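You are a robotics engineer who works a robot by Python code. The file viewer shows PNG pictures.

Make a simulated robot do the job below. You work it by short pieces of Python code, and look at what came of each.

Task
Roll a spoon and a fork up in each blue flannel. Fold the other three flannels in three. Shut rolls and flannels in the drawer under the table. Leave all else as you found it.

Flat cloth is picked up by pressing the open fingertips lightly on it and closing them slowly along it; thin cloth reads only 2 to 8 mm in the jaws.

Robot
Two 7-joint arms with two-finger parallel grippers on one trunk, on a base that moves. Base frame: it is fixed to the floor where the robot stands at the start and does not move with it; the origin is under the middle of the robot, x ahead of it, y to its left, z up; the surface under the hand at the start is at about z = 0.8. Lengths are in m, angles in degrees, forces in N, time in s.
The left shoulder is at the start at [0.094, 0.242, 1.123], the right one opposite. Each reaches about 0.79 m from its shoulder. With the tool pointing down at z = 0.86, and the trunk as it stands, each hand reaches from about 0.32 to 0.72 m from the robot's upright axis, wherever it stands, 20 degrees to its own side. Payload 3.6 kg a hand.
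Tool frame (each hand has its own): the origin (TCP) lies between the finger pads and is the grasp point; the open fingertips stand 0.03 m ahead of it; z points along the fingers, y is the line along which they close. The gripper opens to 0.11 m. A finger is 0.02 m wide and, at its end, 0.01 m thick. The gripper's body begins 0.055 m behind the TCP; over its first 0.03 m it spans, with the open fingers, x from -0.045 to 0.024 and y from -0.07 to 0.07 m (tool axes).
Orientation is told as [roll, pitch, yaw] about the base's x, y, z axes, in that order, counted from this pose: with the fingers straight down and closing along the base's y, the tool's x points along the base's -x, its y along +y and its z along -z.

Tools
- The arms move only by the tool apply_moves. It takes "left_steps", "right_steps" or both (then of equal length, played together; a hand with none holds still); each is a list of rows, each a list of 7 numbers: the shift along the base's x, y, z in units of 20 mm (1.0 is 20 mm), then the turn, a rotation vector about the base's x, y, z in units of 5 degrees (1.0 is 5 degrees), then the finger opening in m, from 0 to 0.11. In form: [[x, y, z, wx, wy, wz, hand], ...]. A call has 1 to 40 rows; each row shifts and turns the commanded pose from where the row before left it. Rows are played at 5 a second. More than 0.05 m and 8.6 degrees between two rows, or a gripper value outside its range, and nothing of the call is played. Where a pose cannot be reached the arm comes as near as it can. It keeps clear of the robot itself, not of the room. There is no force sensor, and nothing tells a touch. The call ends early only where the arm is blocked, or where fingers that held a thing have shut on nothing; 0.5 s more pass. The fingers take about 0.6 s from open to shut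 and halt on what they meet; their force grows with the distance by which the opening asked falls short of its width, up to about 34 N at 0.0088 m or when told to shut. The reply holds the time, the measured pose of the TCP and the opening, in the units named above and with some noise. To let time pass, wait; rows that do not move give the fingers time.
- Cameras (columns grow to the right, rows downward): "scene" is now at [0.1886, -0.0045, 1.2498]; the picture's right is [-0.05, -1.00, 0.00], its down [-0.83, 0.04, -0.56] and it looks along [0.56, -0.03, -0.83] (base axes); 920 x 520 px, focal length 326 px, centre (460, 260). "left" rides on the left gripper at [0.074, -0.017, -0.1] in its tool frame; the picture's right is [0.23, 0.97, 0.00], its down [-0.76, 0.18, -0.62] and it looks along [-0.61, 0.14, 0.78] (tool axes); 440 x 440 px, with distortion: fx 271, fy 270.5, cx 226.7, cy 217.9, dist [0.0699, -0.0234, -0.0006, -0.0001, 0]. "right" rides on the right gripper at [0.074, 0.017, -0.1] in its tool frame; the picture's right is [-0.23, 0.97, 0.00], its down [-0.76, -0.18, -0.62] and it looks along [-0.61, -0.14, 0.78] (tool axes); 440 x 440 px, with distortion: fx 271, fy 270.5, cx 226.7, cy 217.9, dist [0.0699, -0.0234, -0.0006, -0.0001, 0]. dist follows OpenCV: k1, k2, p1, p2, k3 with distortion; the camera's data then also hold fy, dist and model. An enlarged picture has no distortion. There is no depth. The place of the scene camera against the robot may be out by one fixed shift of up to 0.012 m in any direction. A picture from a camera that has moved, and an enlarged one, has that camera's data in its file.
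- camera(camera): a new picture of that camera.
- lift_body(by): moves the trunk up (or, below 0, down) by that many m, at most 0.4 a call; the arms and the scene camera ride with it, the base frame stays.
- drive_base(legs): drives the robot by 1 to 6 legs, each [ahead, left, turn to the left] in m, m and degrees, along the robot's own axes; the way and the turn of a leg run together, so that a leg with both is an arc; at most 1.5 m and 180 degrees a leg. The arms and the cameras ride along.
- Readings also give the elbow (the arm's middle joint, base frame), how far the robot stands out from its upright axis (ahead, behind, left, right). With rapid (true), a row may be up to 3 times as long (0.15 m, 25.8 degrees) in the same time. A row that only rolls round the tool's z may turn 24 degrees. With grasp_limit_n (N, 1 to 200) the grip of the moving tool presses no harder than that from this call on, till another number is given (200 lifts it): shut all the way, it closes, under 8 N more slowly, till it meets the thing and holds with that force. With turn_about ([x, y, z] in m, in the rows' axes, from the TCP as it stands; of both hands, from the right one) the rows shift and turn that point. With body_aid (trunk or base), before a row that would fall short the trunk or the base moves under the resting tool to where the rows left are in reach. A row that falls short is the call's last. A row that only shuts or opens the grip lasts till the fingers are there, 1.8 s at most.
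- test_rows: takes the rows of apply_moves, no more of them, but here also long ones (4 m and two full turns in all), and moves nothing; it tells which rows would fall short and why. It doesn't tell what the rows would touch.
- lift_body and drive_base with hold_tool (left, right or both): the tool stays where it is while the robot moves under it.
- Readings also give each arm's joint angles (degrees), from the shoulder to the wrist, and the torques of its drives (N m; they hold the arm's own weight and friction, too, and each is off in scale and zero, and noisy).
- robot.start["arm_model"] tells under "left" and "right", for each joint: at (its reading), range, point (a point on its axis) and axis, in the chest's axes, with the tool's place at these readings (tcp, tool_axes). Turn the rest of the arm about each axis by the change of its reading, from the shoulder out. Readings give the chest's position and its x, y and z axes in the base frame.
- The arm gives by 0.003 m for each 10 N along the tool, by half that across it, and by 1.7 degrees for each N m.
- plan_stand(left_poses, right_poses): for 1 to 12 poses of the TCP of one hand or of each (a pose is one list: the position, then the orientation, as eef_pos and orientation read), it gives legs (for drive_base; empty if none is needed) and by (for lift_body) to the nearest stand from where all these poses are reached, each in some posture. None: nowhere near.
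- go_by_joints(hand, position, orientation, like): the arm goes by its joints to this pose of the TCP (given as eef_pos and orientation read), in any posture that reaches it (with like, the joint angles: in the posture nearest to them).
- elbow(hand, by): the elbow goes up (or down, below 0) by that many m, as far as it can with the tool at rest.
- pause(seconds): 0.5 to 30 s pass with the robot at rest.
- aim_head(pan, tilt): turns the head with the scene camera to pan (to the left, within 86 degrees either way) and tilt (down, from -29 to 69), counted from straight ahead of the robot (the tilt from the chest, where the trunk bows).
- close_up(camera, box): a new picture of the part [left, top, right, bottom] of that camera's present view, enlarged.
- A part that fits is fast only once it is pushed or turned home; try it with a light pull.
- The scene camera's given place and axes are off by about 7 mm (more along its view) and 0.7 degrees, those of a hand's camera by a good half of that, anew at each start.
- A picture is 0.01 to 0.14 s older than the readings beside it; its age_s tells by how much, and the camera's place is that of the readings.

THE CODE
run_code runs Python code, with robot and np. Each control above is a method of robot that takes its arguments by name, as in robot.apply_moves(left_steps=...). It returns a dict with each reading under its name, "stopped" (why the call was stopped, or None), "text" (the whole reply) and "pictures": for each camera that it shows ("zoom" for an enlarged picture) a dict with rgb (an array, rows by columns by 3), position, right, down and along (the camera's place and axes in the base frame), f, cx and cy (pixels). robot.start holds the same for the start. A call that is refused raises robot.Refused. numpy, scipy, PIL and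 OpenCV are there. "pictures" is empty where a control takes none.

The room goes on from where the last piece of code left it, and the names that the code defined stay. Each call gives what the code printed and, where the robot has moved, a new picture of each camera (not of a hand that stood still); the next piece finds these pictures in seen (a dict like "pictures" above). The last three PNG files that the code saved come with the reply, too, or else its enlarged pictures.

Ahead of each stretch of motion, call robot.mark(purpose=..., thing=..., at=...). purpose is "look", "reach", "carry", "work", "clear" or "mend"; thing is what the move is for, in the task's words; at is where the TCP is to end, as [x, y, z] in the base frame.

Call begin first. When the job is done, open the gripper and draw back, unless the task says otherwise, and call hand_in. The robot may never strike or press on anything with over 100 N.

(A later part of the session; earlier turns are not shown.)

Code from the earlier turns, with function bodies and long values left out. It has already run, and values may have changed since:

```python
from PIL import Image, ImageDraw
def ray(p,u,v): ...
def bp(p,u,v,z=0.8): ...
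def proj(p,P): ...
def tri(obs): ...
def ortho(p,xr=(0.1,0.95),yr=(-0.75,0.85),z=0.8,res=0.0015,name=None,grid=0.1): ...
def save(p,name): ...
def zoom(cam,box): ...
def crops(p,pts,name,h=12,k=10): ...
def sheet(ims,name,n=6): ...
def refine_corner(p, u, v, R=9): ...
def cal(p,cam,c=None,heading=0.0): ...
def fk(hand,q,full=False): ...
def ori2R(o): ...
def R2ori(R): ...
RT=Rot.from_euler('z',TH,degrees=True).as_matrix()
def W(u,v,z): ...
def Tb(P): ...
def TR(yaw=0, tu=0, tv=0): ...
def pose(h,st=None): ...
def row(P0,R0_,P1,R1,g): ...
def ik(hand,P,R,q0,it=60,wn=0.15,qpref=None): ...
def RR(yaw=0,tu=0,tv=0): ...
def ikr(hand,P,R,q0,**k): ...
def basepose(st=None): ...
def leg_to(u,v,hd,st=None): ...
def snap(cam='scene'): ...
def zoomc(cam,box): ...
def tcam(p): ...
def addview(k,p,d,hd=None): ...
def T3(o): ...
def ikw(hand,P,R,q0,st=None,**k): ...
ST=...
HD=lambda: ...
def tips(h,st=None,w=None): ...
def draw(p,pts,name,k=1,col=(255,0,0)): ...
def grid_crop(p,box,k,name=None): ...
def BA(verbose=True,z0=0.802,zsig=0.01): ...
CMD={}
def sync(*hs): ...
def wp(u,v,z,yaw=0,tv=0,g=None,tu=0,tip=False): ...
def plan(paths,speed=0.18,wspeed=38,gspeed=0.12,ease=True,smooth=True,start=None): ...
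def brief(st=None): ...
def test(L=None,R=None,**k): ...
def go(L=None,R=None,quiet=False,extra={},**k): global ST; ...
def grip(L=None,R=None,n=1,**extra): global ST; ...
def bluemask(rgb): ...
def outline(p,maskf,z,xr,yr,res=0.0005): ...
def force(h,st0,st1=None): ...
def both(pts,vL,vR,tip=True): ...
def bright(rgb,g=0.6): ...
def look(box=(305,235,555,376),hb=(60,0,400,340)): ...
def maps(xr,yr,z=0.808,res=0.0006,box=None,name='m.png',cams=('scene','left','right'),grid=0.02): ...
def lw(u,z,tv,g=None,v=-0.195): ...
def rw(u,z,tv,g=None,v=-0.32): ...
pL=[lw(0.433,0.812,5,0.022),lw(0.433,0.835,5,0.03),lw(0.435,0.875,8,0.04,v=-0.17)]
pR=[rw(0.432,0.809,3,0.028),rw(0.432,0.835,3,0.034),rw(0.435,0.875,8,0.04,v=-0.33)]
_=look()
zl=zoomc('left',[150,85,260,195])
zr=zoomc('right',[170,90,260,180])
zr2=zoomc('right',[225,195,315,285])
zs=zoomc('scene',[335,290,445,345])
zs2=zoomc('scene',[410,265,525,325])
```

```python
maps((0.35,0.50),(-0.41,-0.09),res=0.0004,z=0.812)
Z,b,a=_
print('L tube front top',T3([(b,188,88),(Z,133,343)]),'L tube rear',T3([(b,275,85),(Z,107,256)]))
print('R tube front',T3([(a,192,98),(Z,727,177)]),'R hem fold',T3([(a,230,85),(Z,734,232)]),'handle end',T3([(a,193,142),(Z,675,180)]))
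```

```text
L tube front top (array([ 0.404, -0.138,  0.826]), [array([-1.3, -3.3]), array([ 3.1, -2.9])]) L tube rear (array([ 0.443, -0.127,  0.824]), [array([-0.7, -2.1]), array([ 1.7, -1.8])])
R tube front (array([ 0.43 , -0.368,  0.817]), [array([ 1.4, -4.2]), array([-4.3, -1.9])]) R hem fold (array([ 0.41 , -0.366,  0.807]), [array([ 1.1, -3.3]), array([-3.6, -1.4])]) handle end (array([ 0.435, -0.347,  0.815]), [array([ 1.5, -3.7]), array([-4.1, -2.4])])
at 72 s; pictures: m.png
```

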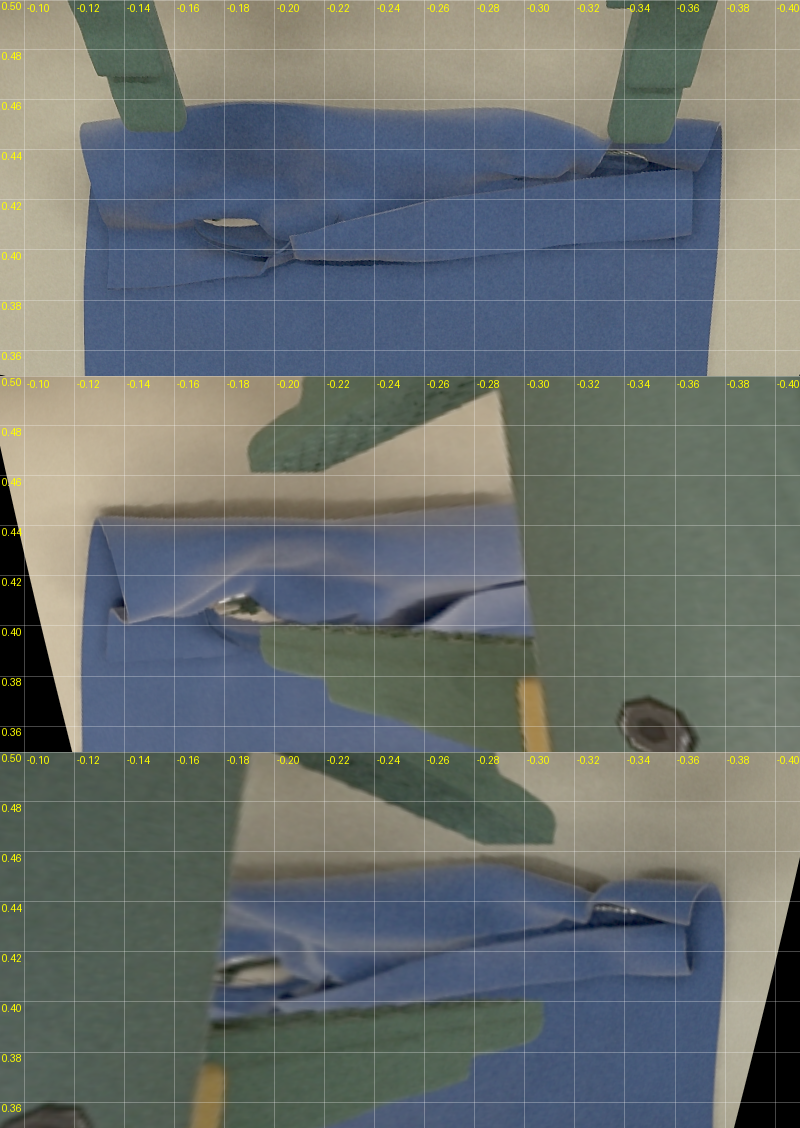

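```python
def pinch(L=None,R=None,step=0.006,limit=200,final=0.0):
    """close slowly; L/R = table-frame shift of the tool during the closing (or None for a hand that rests)"""
    global ST
    hs={h:np.array(d,float) for h,d in(('left',L),('right',R)) if d is not None}
    n=max(1,int(np.ceil(max(CMD[h][2]-max(final,0.007) for h in hs)/step)));a={}
    for h,d in hs.items():
        if np.linalg.norm(d)<2e-4: d=np.array([0,0,-2e-4])
        d=RT@d;gs=np.linspace(CMD[h][2],max(final,0.007),n+1)[1:];gs[gs<0.0125]=final
        a[h+'_steps']=[[*map(float,d/n/0.02),0,0,0,float(g)] for g in gs]+[[0,0,0,0,0,0,final]]
        CMD[h]=(CMD[h][0]+d,CMD[h][1],final)
    ST=robot.apply_moves(**a,grasp_limit_n=limit);brief()
robot.mark(purpose='mend',thing='blue flannel',at=list(rw(0.412,0.807,0,v=-0.366)[0]))
pL=[lw(0.42,0.845,0,0.052,v=-0.135),lw(0.42,0.811,0,v=-0.135)]
pR=[rw(0.412,0.845,0,0.026,v=-0.367),rw(0.412,0.8065,0,v=-0.367)]
go(L=pL,R=pR,speed=[0.1,0.06])
_=look()
```

```text
t=73.5 stopped=None
 L tcp[0.4195, -0.1358, 0.842] err[-0.5, -0.8, 1.0]mm 0.3deg w=0.0513 q=[67, 29, -67, 114, 113, -134, 35] tq=[12.41, -0.72, 6.28, 2.81, -0.04, -0.07, -0.17]
 R tcp[0.4122, -0.3667, 0.837] err[0.2, 0.3, 0.5]mm 0.4deg w=0.0253 q=[78, 36, -81, 117, 109, -115, 27] tq=[11.9, 0.68, 6.17, 2.3, 0.0, 0.02, 0.0]
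at 74 s; pictures: scene, right, left, z1.png, z2.png
```

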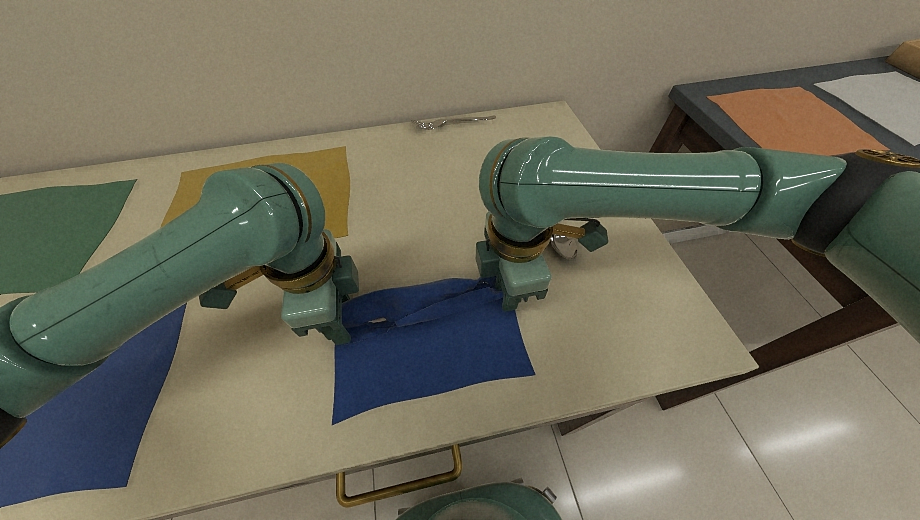

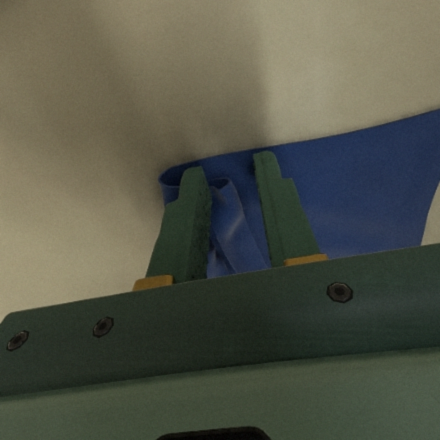

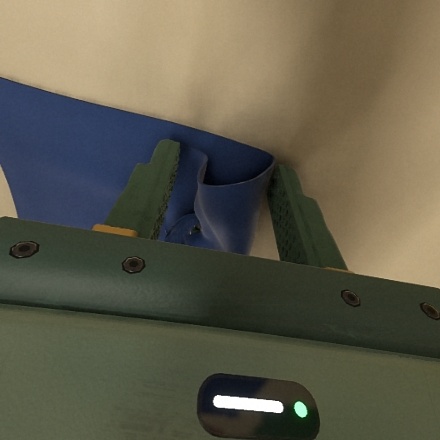

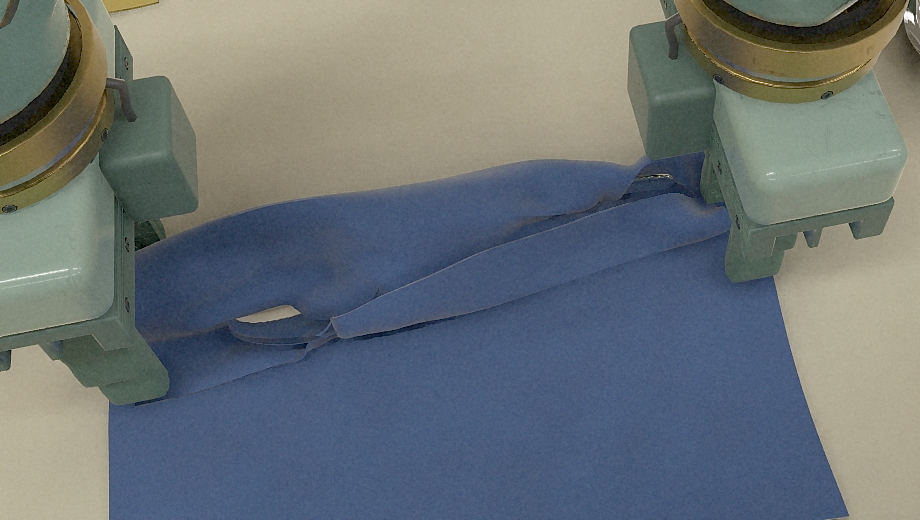

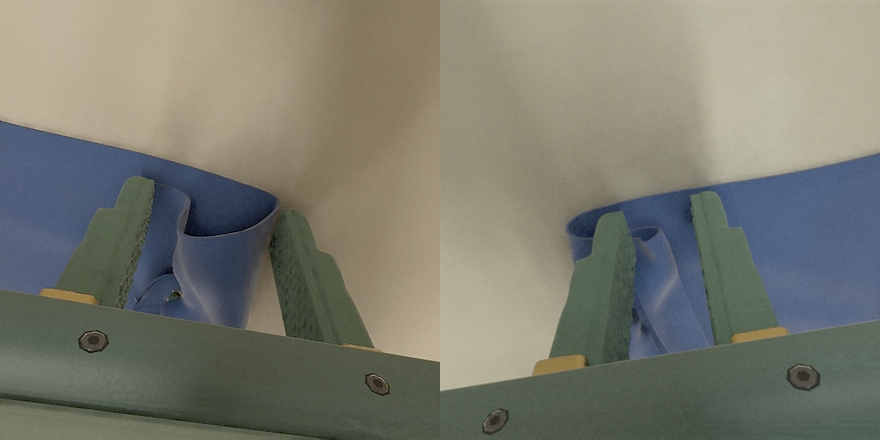

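```python
pinch(L=(0,0,0),R=(0,0,0))
assert ST['left_grip_width']>0.001 and ST['right_grip_width']>0.001
go(L=[lw(0.425,0.83,3,v=-0.135),lw(0.445,0.848,10,v=-0.135)],R=[rw(0.42,0.84,3,v=-0.367),rw(0.445,0.865,10,v=-0.367)],speed=0.05)
_=look()
```

```text
t=77.5 stopped=None
 L tcp[0.4194, -0.136, 0.8424] err[-0.6, -1.0, 1.6]mm 0.2deg w=0.0025 q=[67, 29, -67, 114, 113, -133, 35] tq=[12.65, -0.23, 6.06, 2.9, -0.03, -0.14, -0.16]
 R tcp[0.4118, -0.3662, 0.8371] err[-0.2, 0.8, 0.8]mm 0.2deg w=0.0016 q=[78, 36, -81, 117, 109, -115, 27] tq=[11.55, 0.44, 6.22, 2.23, 0.0, -0.05, 0.04]
t=79.8 stopped=None
 L tcp[0.4497, -0.1361, 0.8783] err[-0.5, -1.1, 0.8]mm 0.2deg w=0.0025 q=[77, 27, -69, 101, 130, -135, 31] tq=[14.46, 0.22, 6.73, 2.45, 0.2, -0.03, -0.09]
 R tcp[0.4498, -0.3661, 0.8951] err[-0.4, 0.9, 0.6]mm 0.3deg w=0.0016 q=[88, 32, -80, 103, 131, -122, 23] tq=[13.29, 0.08, 6.65, 1.52, 0.09, 0.06, 0.04]
at 80 s; pictures: scene, right, left, z1.png, z2.png
```

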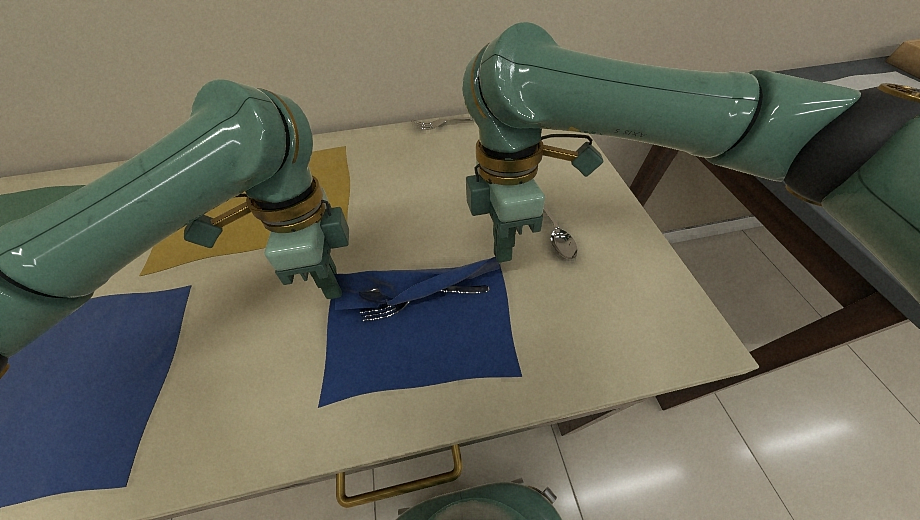

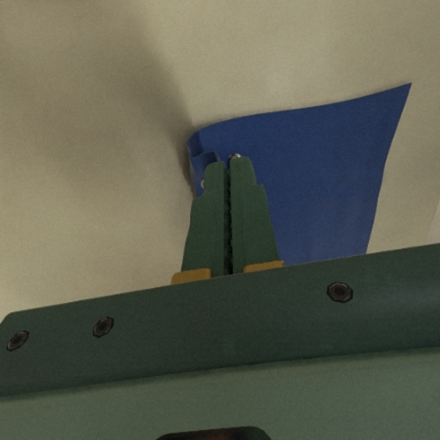

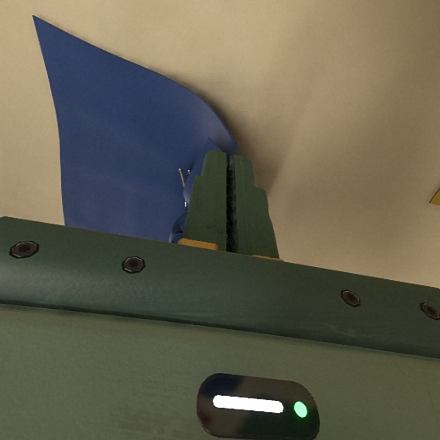

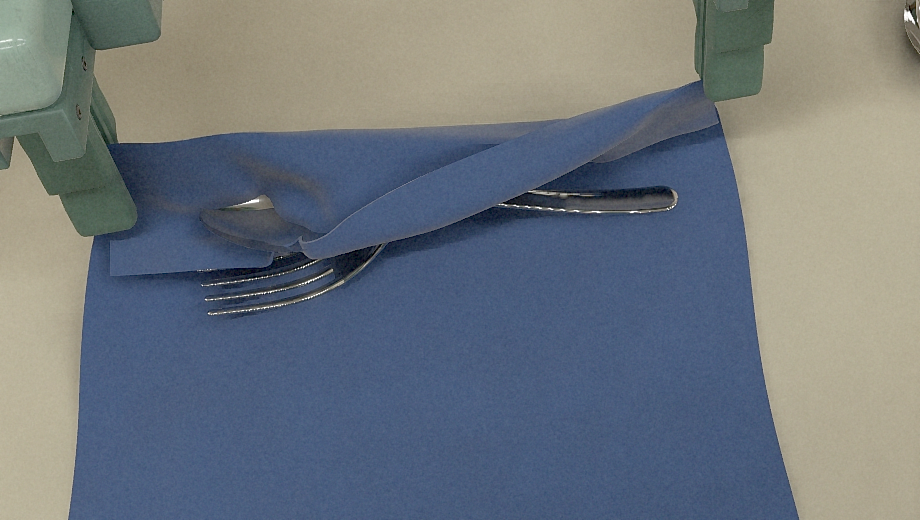

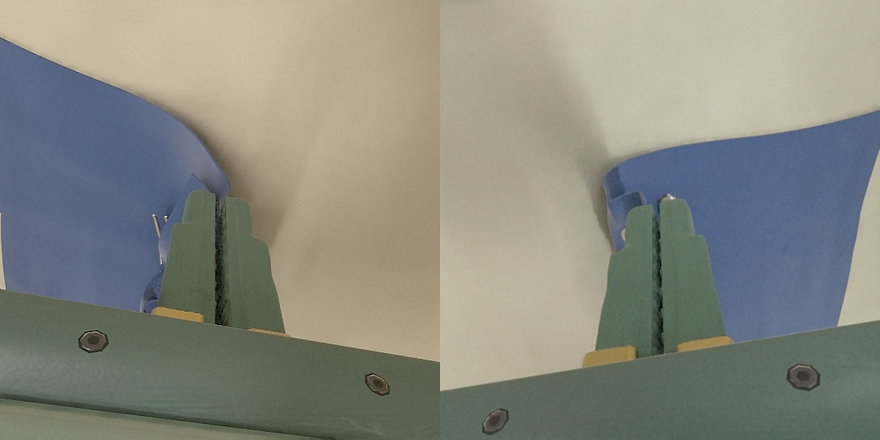

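```python
zl=zoomc('left',[140,130,260,250]);zr=zoomc('right',[165,115,265,215]);Image.fromarray(bright(np.hstack([zl['rgb'],zr['rgb']]),0.5)).save('z2.png')
zs=zoomc('scene',[335,268,435,325]);Image.fromarray(bright(zs['rgb'],0.5)).save('z1.png')
zs2=zoomc('scene',[415,250,515,307]);Image.fromarray(bright(zs2['rgb'],0.5)).save('z3.png')
```

```text
at 80 s; pictures: z2.png, z1.png, z3.png
```

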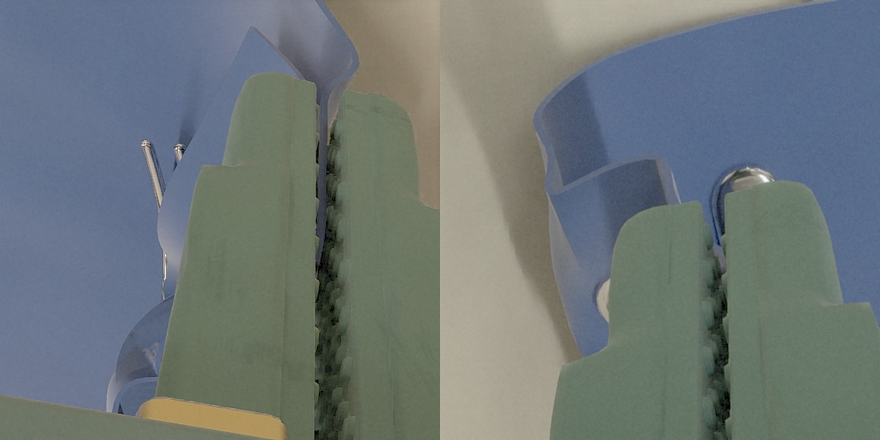

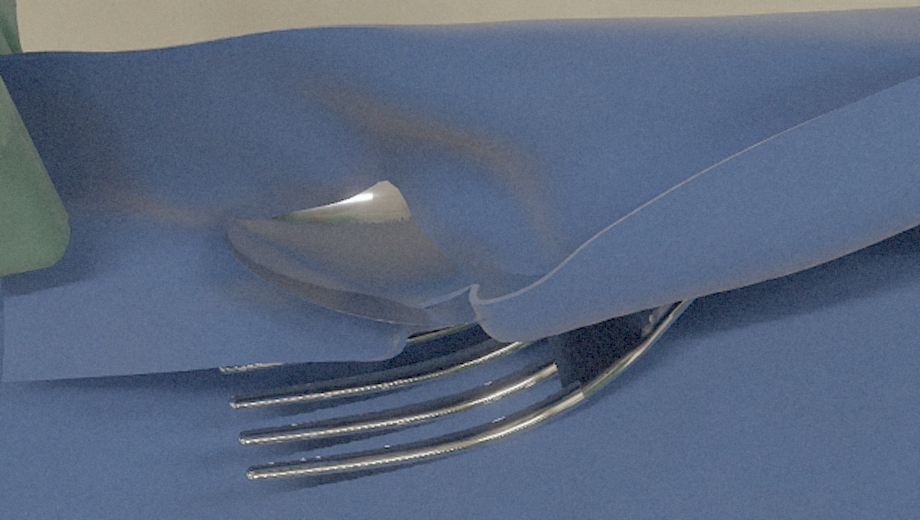

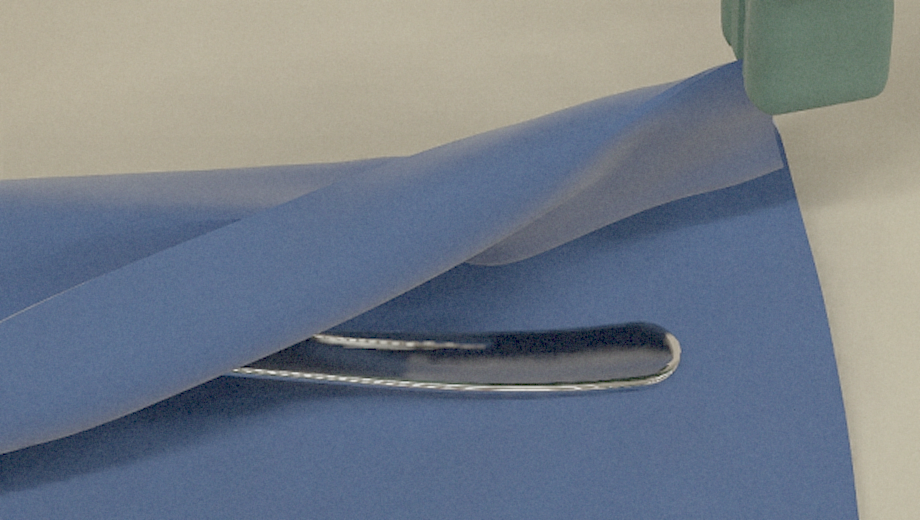

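```python
robot.mark(purpose='mend',thing='spoon',at=list(lw(0.43,0.86,0,v=-0.17)[0]))
go(L=[lw(0.462,0.825,5,v=-0.13)],R=[rw(0.455,0.852,5,v=-0.368)],speed=0.05,quiet=True)
go(L=[lw(0.466,0.827,3,0.025,v=-0.13),lw(0.465,0.86,0,0.03,v=-0.13),lw(0.44,0.875,0,0.025,v=-0.155)],speed=[0.03,0.08,0.08],gspeed=0.07)
_=look()
```

```text
t=83.2 stopped=None
 L tcp[0.4396, -0.156, 0.9066] err[-0.4, -1.0, 1.6]mm 0.1deg w=0.026 q=[80, 26, -69, 110, 126, -136, 40] tq=[13.88, -0.75, 6.78, 1.65, 0.1, -0.05, -0.2]
 R tcp[0.4573, -0.3674, 0.8826] err[-0.3, 0.6, 0.7]mm 0.2deg w=0.0016 q=[86, 33, -79, 105, 123, -121, 22] tq=[13.29, 0.53, 6.88, 1.28, 0.06, 0.01, 0.0]
at 83 s; pictures: scene, right, left, z1.png, z2.png
```

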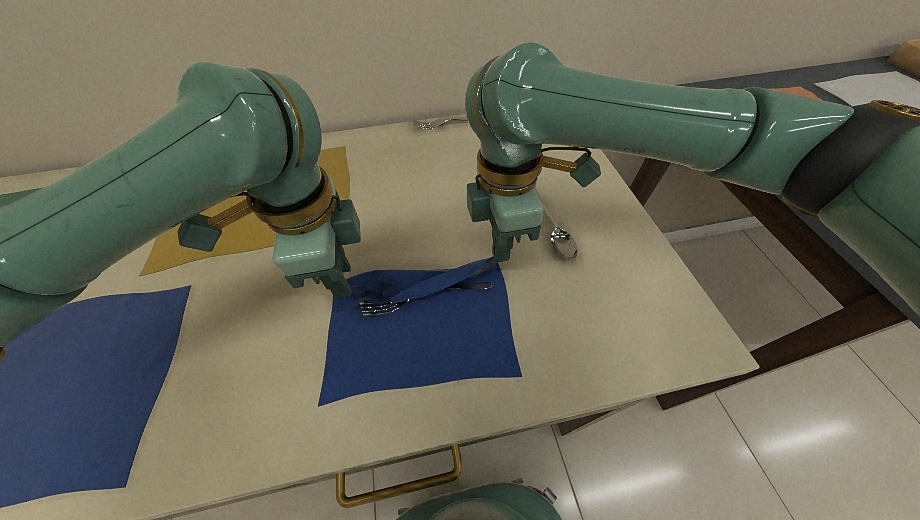

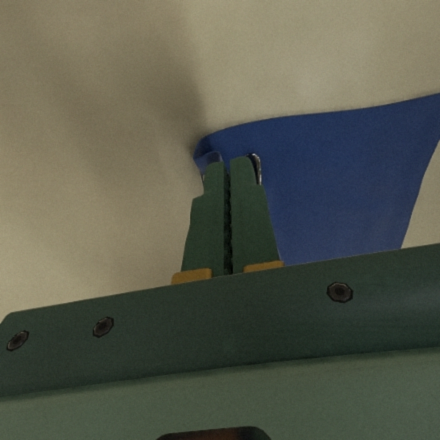

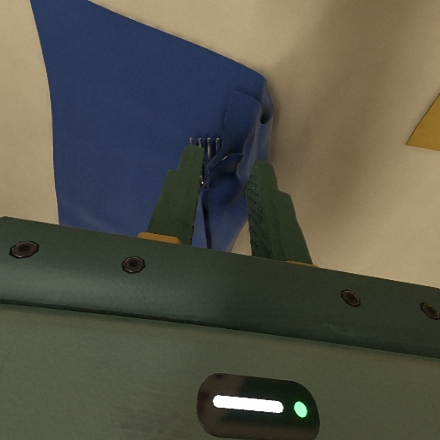

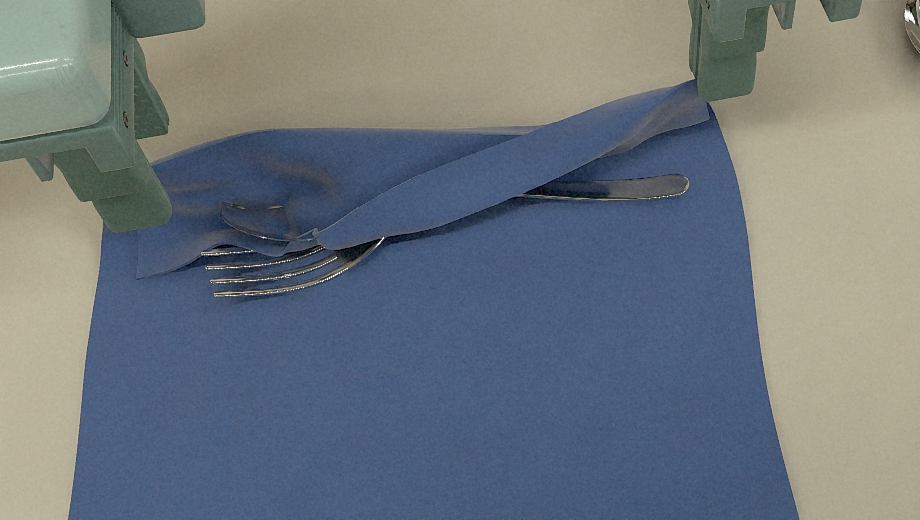

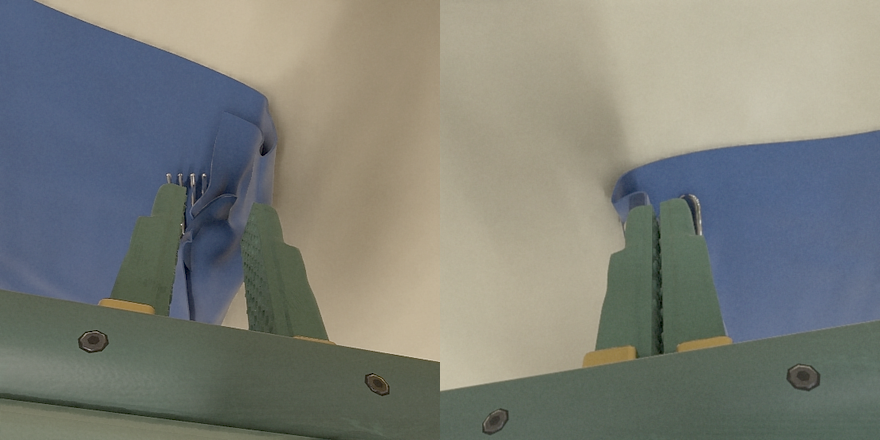

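```python
zl=zoomc('left',[180,115,280,215]);Image.fromarray(bright(zl['rgb'],0.45)).resize((880,880),Image.BICUBIC).save('z2.png')
zs=zoomc('scene',[340,268,430,320]);Image.fromarray(bright(zs['rgb'],0.45)).save('z1.png')
```

```text
at 83 s; pictures: z2.png, z1.png
```

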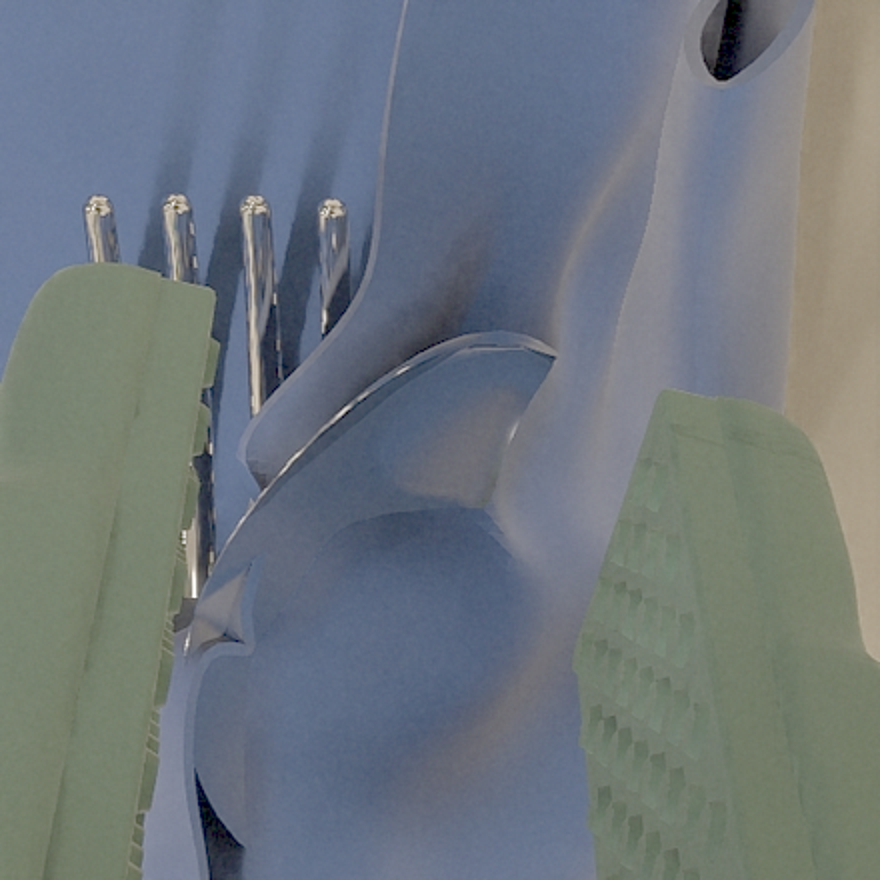

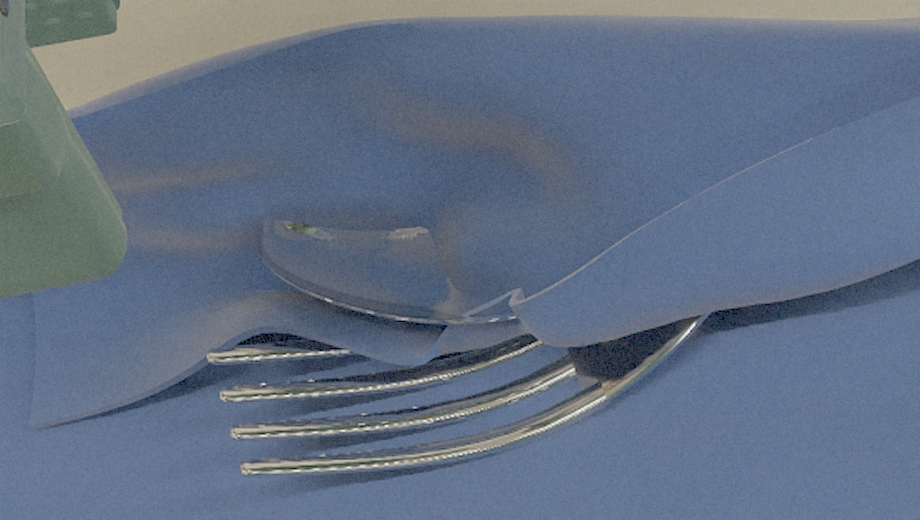

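```python
Z,b,a=_
print('corner',T3([(b,225,112),(Z,137,277)]),'tine',T3([(b,168,176),(Z,215,295)]))
print('edge near tine',T3([(zl,370/2,290/2),(zs,215,358)]),'bowl tip',T3([(zl,556/2,355/2),(zs,270,220)]))
print('loop',Tb(bp(b,268,150,0.818)),'fold end',Tb(bp(b,266,97,0.81)),'strip rear',Tb(bp(b,260,130,0.81)))
maps((0.38,0.53),(-0.41,-0.09),res=0.0004,z=0.808,cams=('scene','left'))
```

```text
corner (array([ 0.438, -0.133,  0.81 ]), [array([0.3, 0.6]), array([-0.6,  0.7])]) tine (array([ 0.415, -0.167,  0.827]), [array([0.3, 0.4]), array([-0.4,  0.6])])
edge near tine (array([ 0.435, -0.165,  0.828]), [array([-11.2, -14.2]), array([  8.7, -18.7])]) bowl tip (array([ 0.455, -0.172,  0.824]), [array([2.6, 3.2]), array([-2. ,  4.5])])
loop [ 0.464 -0.144  0.818] fold end [ 0.456 -0.122  0.81 ] strip rear [ 0.458 -0.138  0.81 ]
at 83 s; pictures: m.png
```

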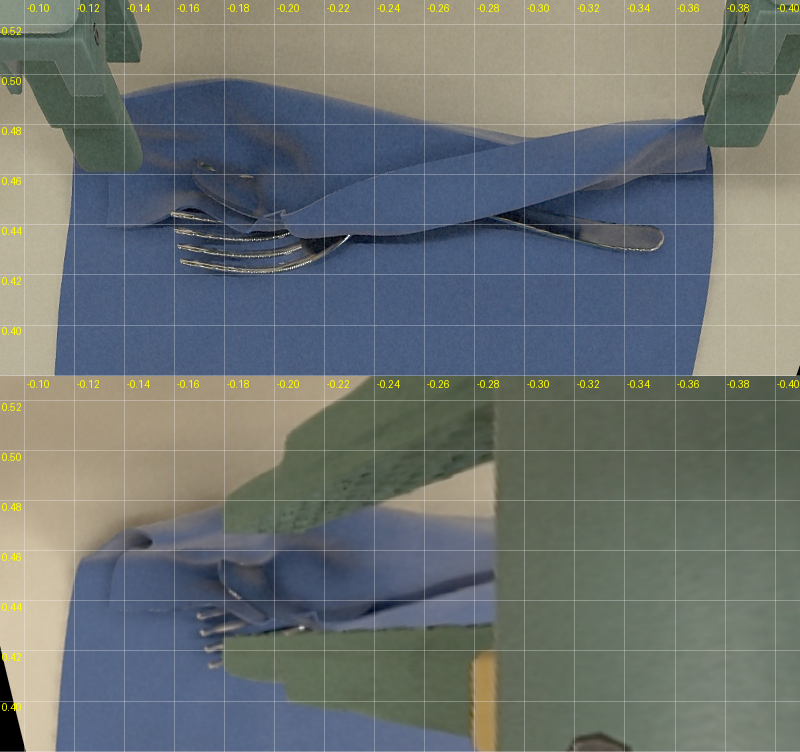

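```python
robot.mark(purpose='mend',thing='blue flannel',at=list(lw(0.441,0.8055,0,v=-0.141)[0]))
go(L=[lw(0.441,0.84,0,0.028,v=-0.141),lw(0.441,0.8052,0,v=-0.141)],speed=[0.08,0.06],quiet=True)
pinch(L=(0,0,0))
assert ST['left_grip_width']>0.001
go(L=[lw(0.447,0.84,3,v=-0.137),lw(0.475,0.885,12,v=-0.130)],R=[rw(0.458,0.865,6,v=-0.368),rw(0.475,0.885,12,v=-0.37)],speed=0.05)
_=look()
```

```text
t=86.5 stopped=None
 L tcp[0.4404, -0.1416, 0.8363] err[-0.6, -0.6, 1.3]mm 0.3deg w=0.0016 q=[66, 27, -65, 109, 111, -134, 31] tq=[12.68, -0.08, 5.68, 2.93, 0.05, -0.1, -0.15]
 R tcp[0.4573, -0.3675, 0.8825] err[-0.3, 0.5, 0.6]mm 0.2deg w=0.0016 q=[85, 33, -79, 105, 123, -120, 22] tq=[13.35, 0.26, 6.83, 1.59, 0.06, 0.0, 0.0]
t=89.0 stopped=None
 L tcp[0.481, -0.1307, 0.9151] err[-0.3, -0.7, 0.8]mm 0.2deg w=0.0016 q=[84, 25, -69, 92, 139, -140, 30] tq=[16.16, 0.38, 6.48, 2.07, 0.08, -0.08, -0.13]
 R tcp[0.4814, -0.3691, 0.9149] err[0.2, 0.9, 0.6]mm 0.4deg w=0.0016 q=[92, 30, -80, 94, 136, -125, 19] tq=[14.44, 0.27, 6.76, 1.06, 0.01, -0.1, 0.05]
at 89 s; pictures: scene, right, left, z1.png, z2.png
```

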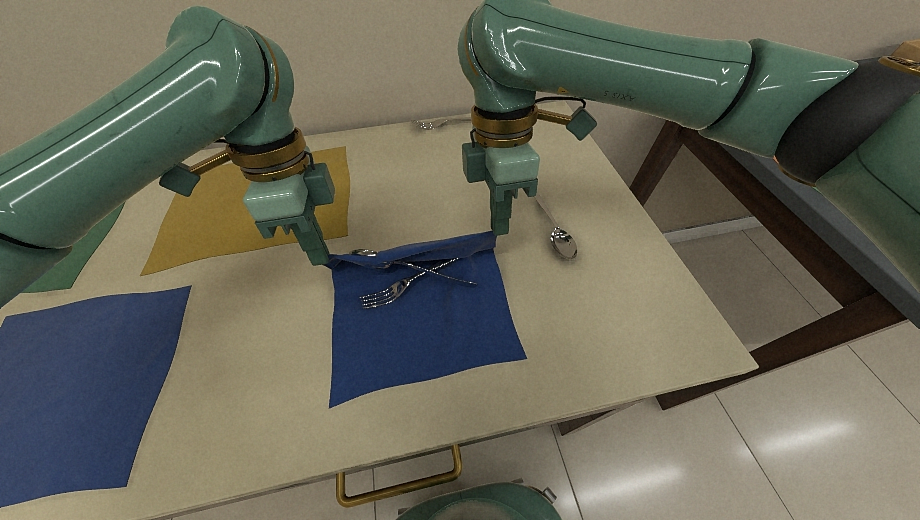

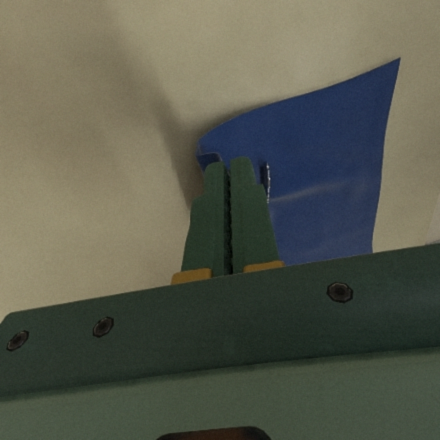

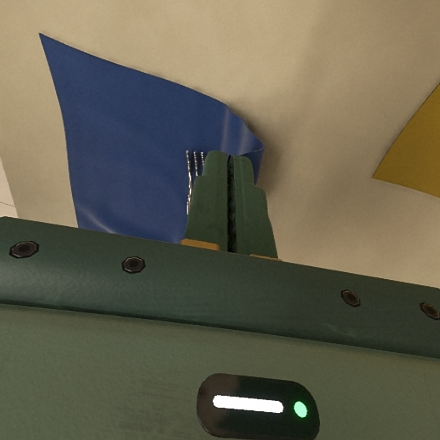

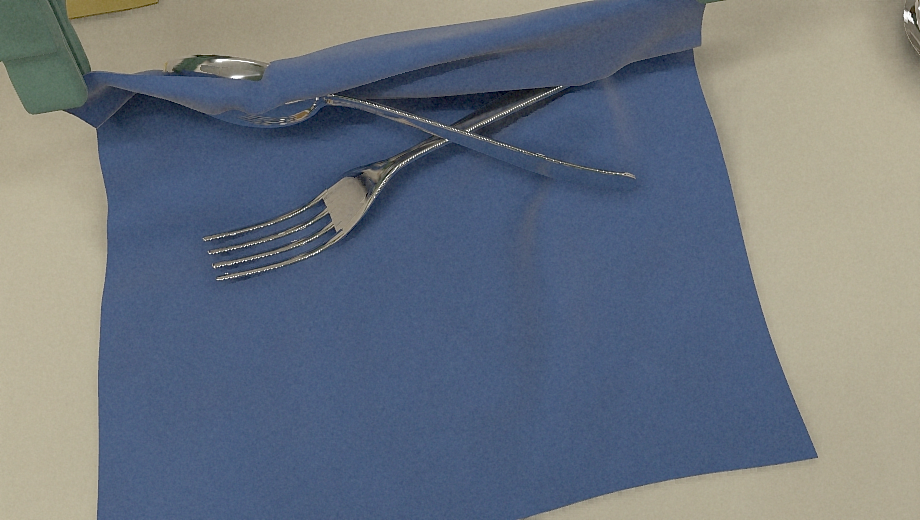

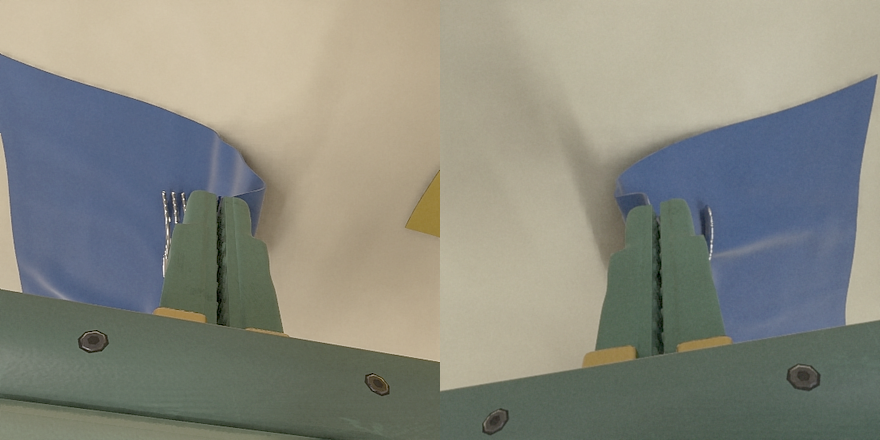

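```python
zs=zoomc('scene',[335,235,425,290]);Image.fromarray(bright(zs['rgb'],0.45)).save('z1.png')
zs2=zoomc('scene',[410,222,510,290]);Image.fromarray(bright(zs2['rgb'],0.45)).save('z2.png')
zl=zoomc('left',[170,100,310,240]);zr=zoomc('right',[160,110,300,250]);Image.fromarray(bright(np.hstack([zl['rgb'],zr['rgb']]),0.5)).save('z3.png')
```

```text
at 90 s; pictures: z1.png, z2.png, z3.png
```

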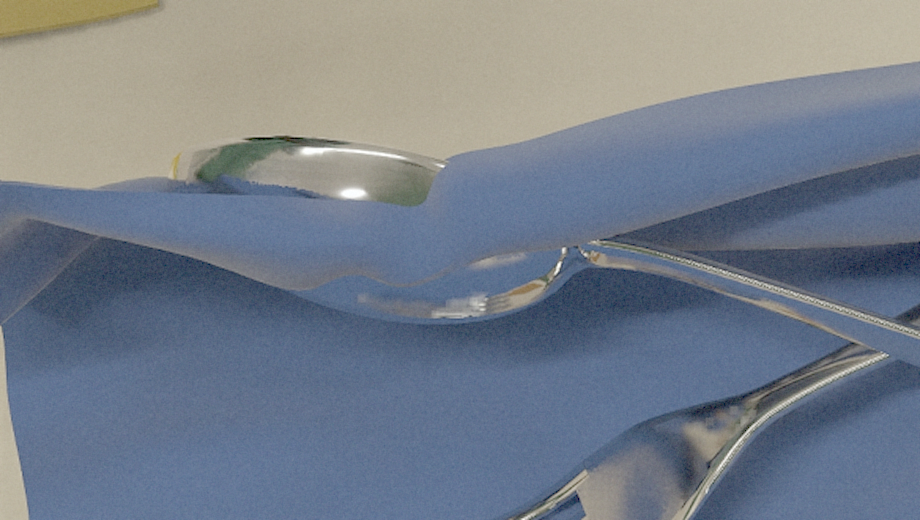

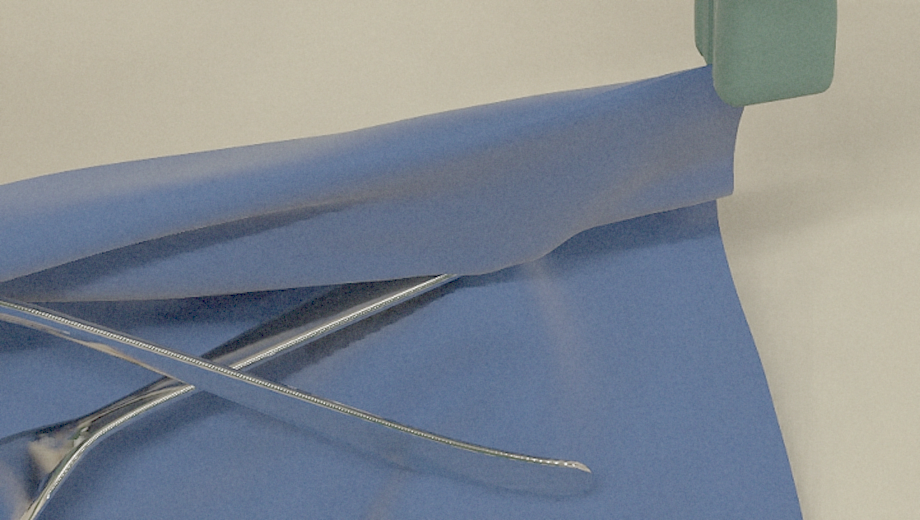

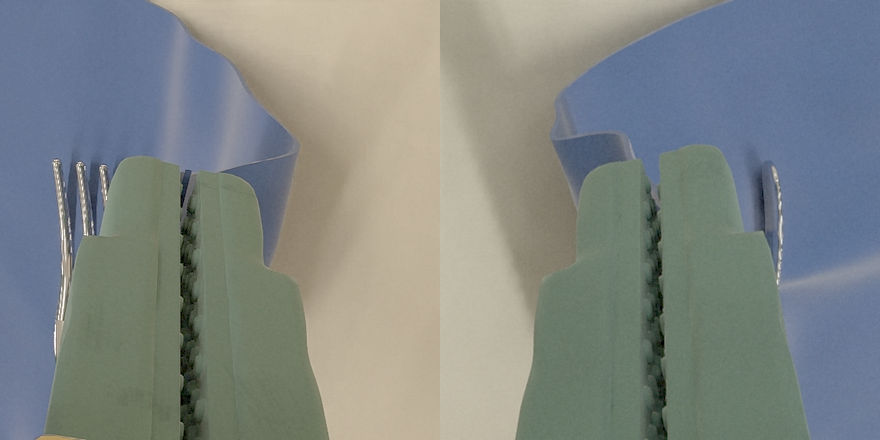

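```python
robot.mark(purpose='mend',thing='blue flannel',at=list(rw(0.555,0.812,15,v=-0.375)[0]))
pL=[lw(0.49,0.885,12,v=-0.143),lw(0.505,0.882,12,v=-0.16)];pR=[rw(0.52,0.865,18,v=-0.375),rw(0.555,0.814,18,v=-0.378)]
test(L=pL,R=pR,speed=0.06);go(L=pL,R=pR,speed=0.06,quiet=True)
go(R=[rw(0.557,0.814,15,0.02,v=-0.379),rw(0.545,0.86,8,0.03,v=-0.375),rw(0.47,0.89,0,0.035,v=-0.335)],speed=[0.03,0.1,0.12],gspeed=0.07)
_=look(box=(305,205,555,346))
```

```text
11 rows: every row is in reach
t=95.0 stopped=None
 L tcp[0.5106, -0.161, 0.912] err[-0.7, -1.0, 0.7]mm 0.2deg w=0.0016 q=[86, 18, -71, 81, 135, -137, 24] tq=[16.65, -0.66, 6.59, 1.89, 0.2, -0.03, -0.18]
 R tcp[0.4699, -0.3344, 0.9199] err[-0.1, 0.6, -0.1]mm 0.4deg w=0.0352 q=[92, 28, -80, 104, 124, -120, 26] tq=[13.24, -0.49, 6.96, 0.91, 0.08, -0.05, -0.01]
at 95 s; pictures: scene, right, left, z1.png, z2.png
```

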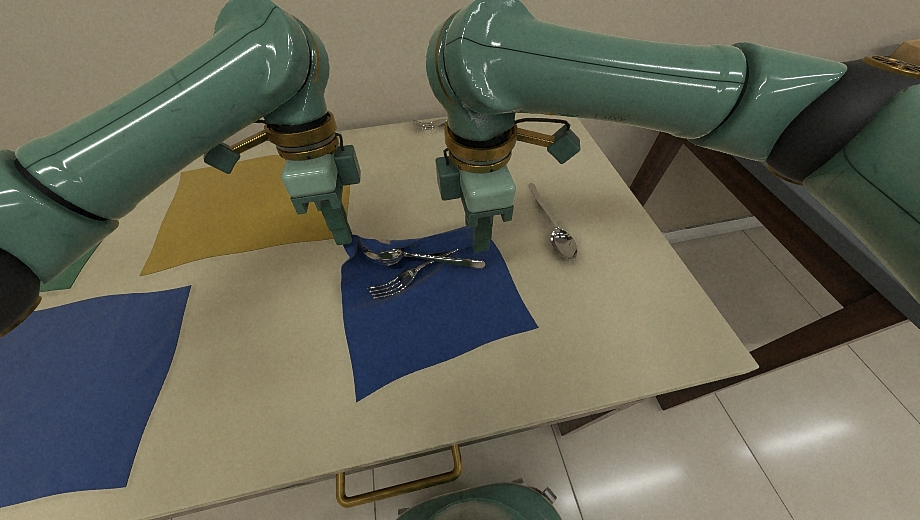

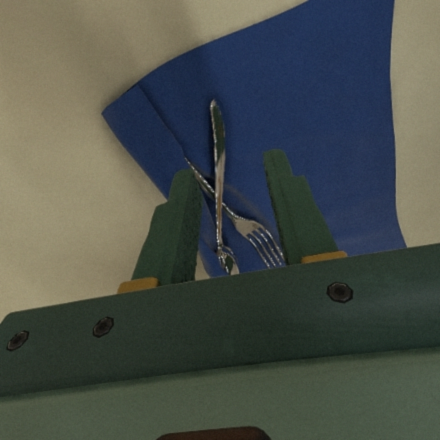

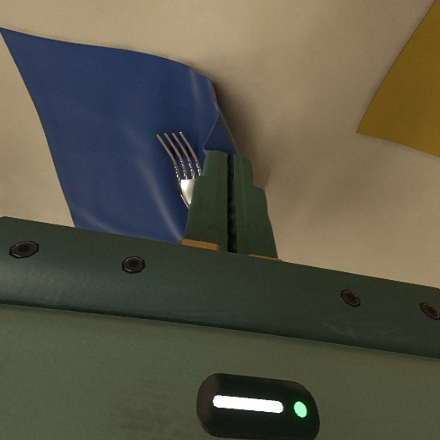

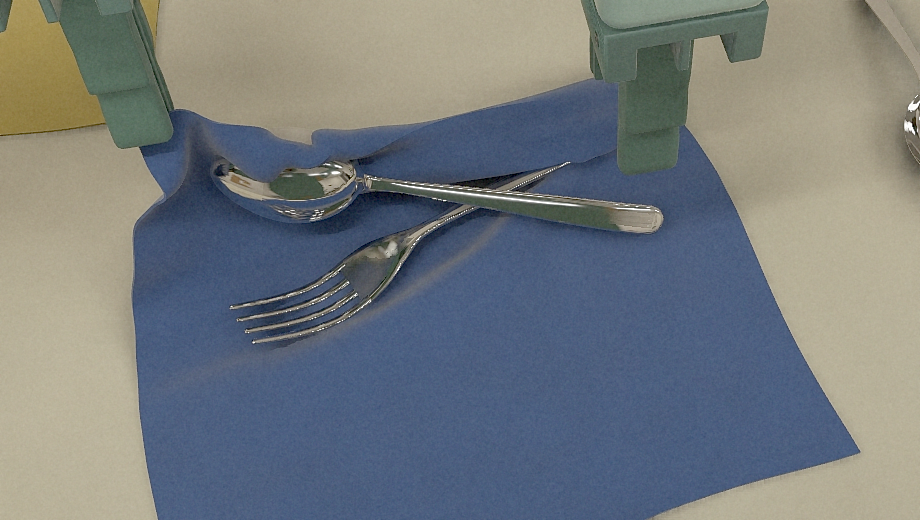

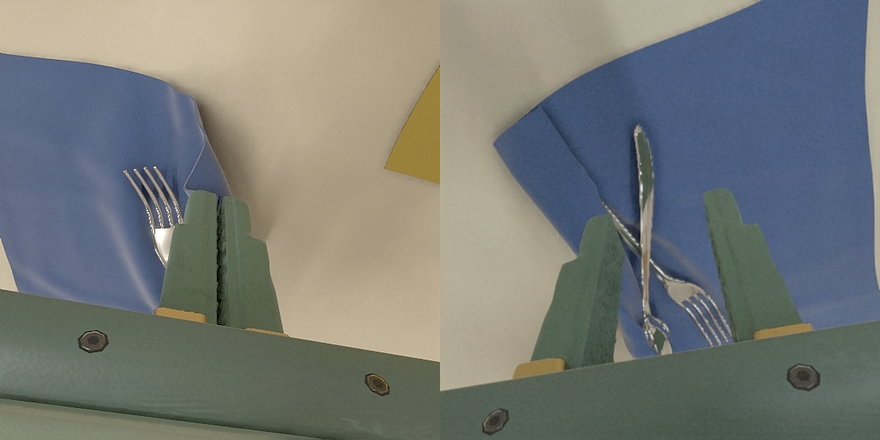

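```python
Z,b,a=_
zs=zoomc('scene',[350,225,500,310]);Image.fromarray(bright(zs['rgb'],0.45)).save('z1.png')
zr=zoomc('right',[130,85,320,275]);Image.fromarray(bright(zr['rgb'],0.5)).resize((880,880),Image.BICUBIC).save('z2.png')
print('end',T3([(a,197,125),(Z,661,220)]),'neck',T3([(a,206,313),(Z,368,183)]))
```

```text
end (array([ 0.477, -0.353,  0.802]), [array([ 1.3, -2.9]), array([-3.2, -2.1])]) neck (array([ 0.503, -0.234,  0.829]), [array([ 0.1, -0.1]), array([-0.1, -0.2])])
at 95 s; pictures: z1.png, z2.png
```

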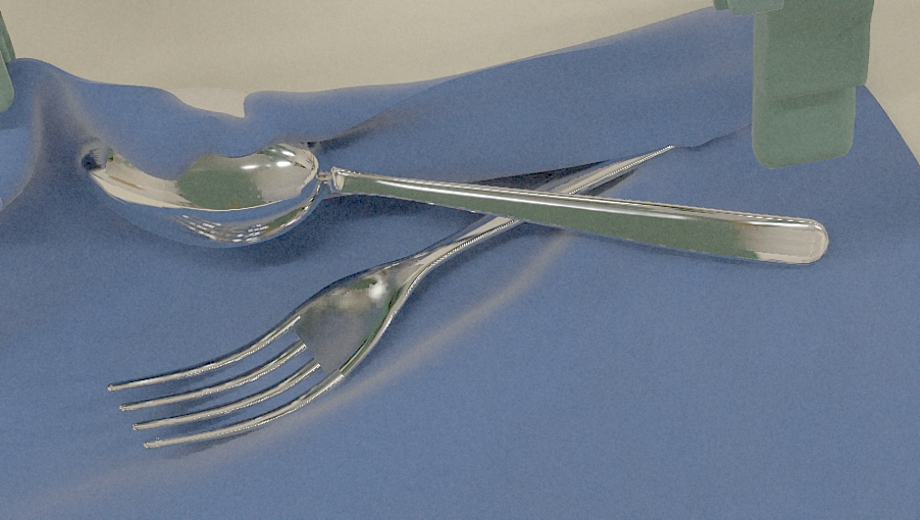

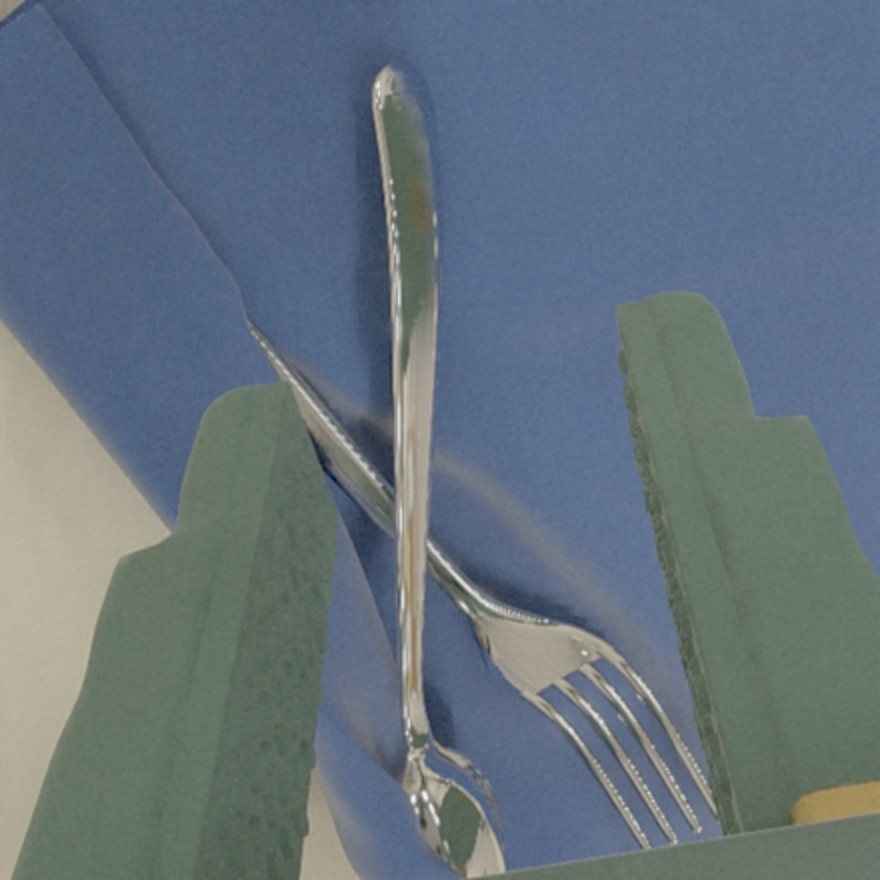

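```python
robot.mark(purpose='mend',thing='spoon',at=list(wp(0.485,-0.319,0.8045,78,tip=True)[0]))
go(R=[wp(0.484,-0.32,0.84,78,g=0.026,tip=True),wp(0.484,-0.319,0.8047,78,tip=True)],speed=[0.1,0.06],quiet=True)
grip(R=0.0,grasp_limit_n=200)
assert ST['right_grip_width']>0.001
st0=ST
go(R=[wp(0.482,-0.325,0.82,78,tip=True),wp(0.468,-0.37,0.83,80,tip=True)],speed=0.04)
print(force('left',st0))
_=look(box=(305,205,555,346))
```

```text
t=97.4 stopped=None
 L tcp[0.5104, -0.1609, 0.9119] err[-0.8, -0.9, 0.6]mm 0.2deg w=0.0016 q=[87, 18, -71, 81, 135, -137, 24] tq=[16.66, -1.2, 6.7, 1.8, 0.18, -0.05, -0.15]
 R tcp[0.4842, -0.3182, 0.8349] err[0.2, 0.8, 0.2]mm 0.4deg w=0.0014 q=[82, 23, -81, 96, 109, -113, 30] tq=[13.52, -0.75, 6.16, 1.99, 0.05, -0.01, 0.04]
t=99.7 stopped=None
 L tcp[0.5073, -0.1663, 0.9113] err[-3.9, -6.3, -0.0]mm 1.2deg w=0.0016 q=[86, 17, -70, 81, 135, -136, 23] tq=[19.1, 7.28, 6.34, -0.93, -2.2, -3.0, -0.11]
 R tcp[0.4691, -0.3654, 0.8632] err[1.1, 4.6, 3.2]mm 1.4deg w=0.0016 q=[84, 33, -80, 106, 113, -114, 29] tq=[10.79, 5.94, 3.67, 0.41, -0.06, -2.51, -0.41]
[ -6.3 -16.9  -2.1]
at 100 s; pictures: scene, right, left, z1.png, z2.png
```

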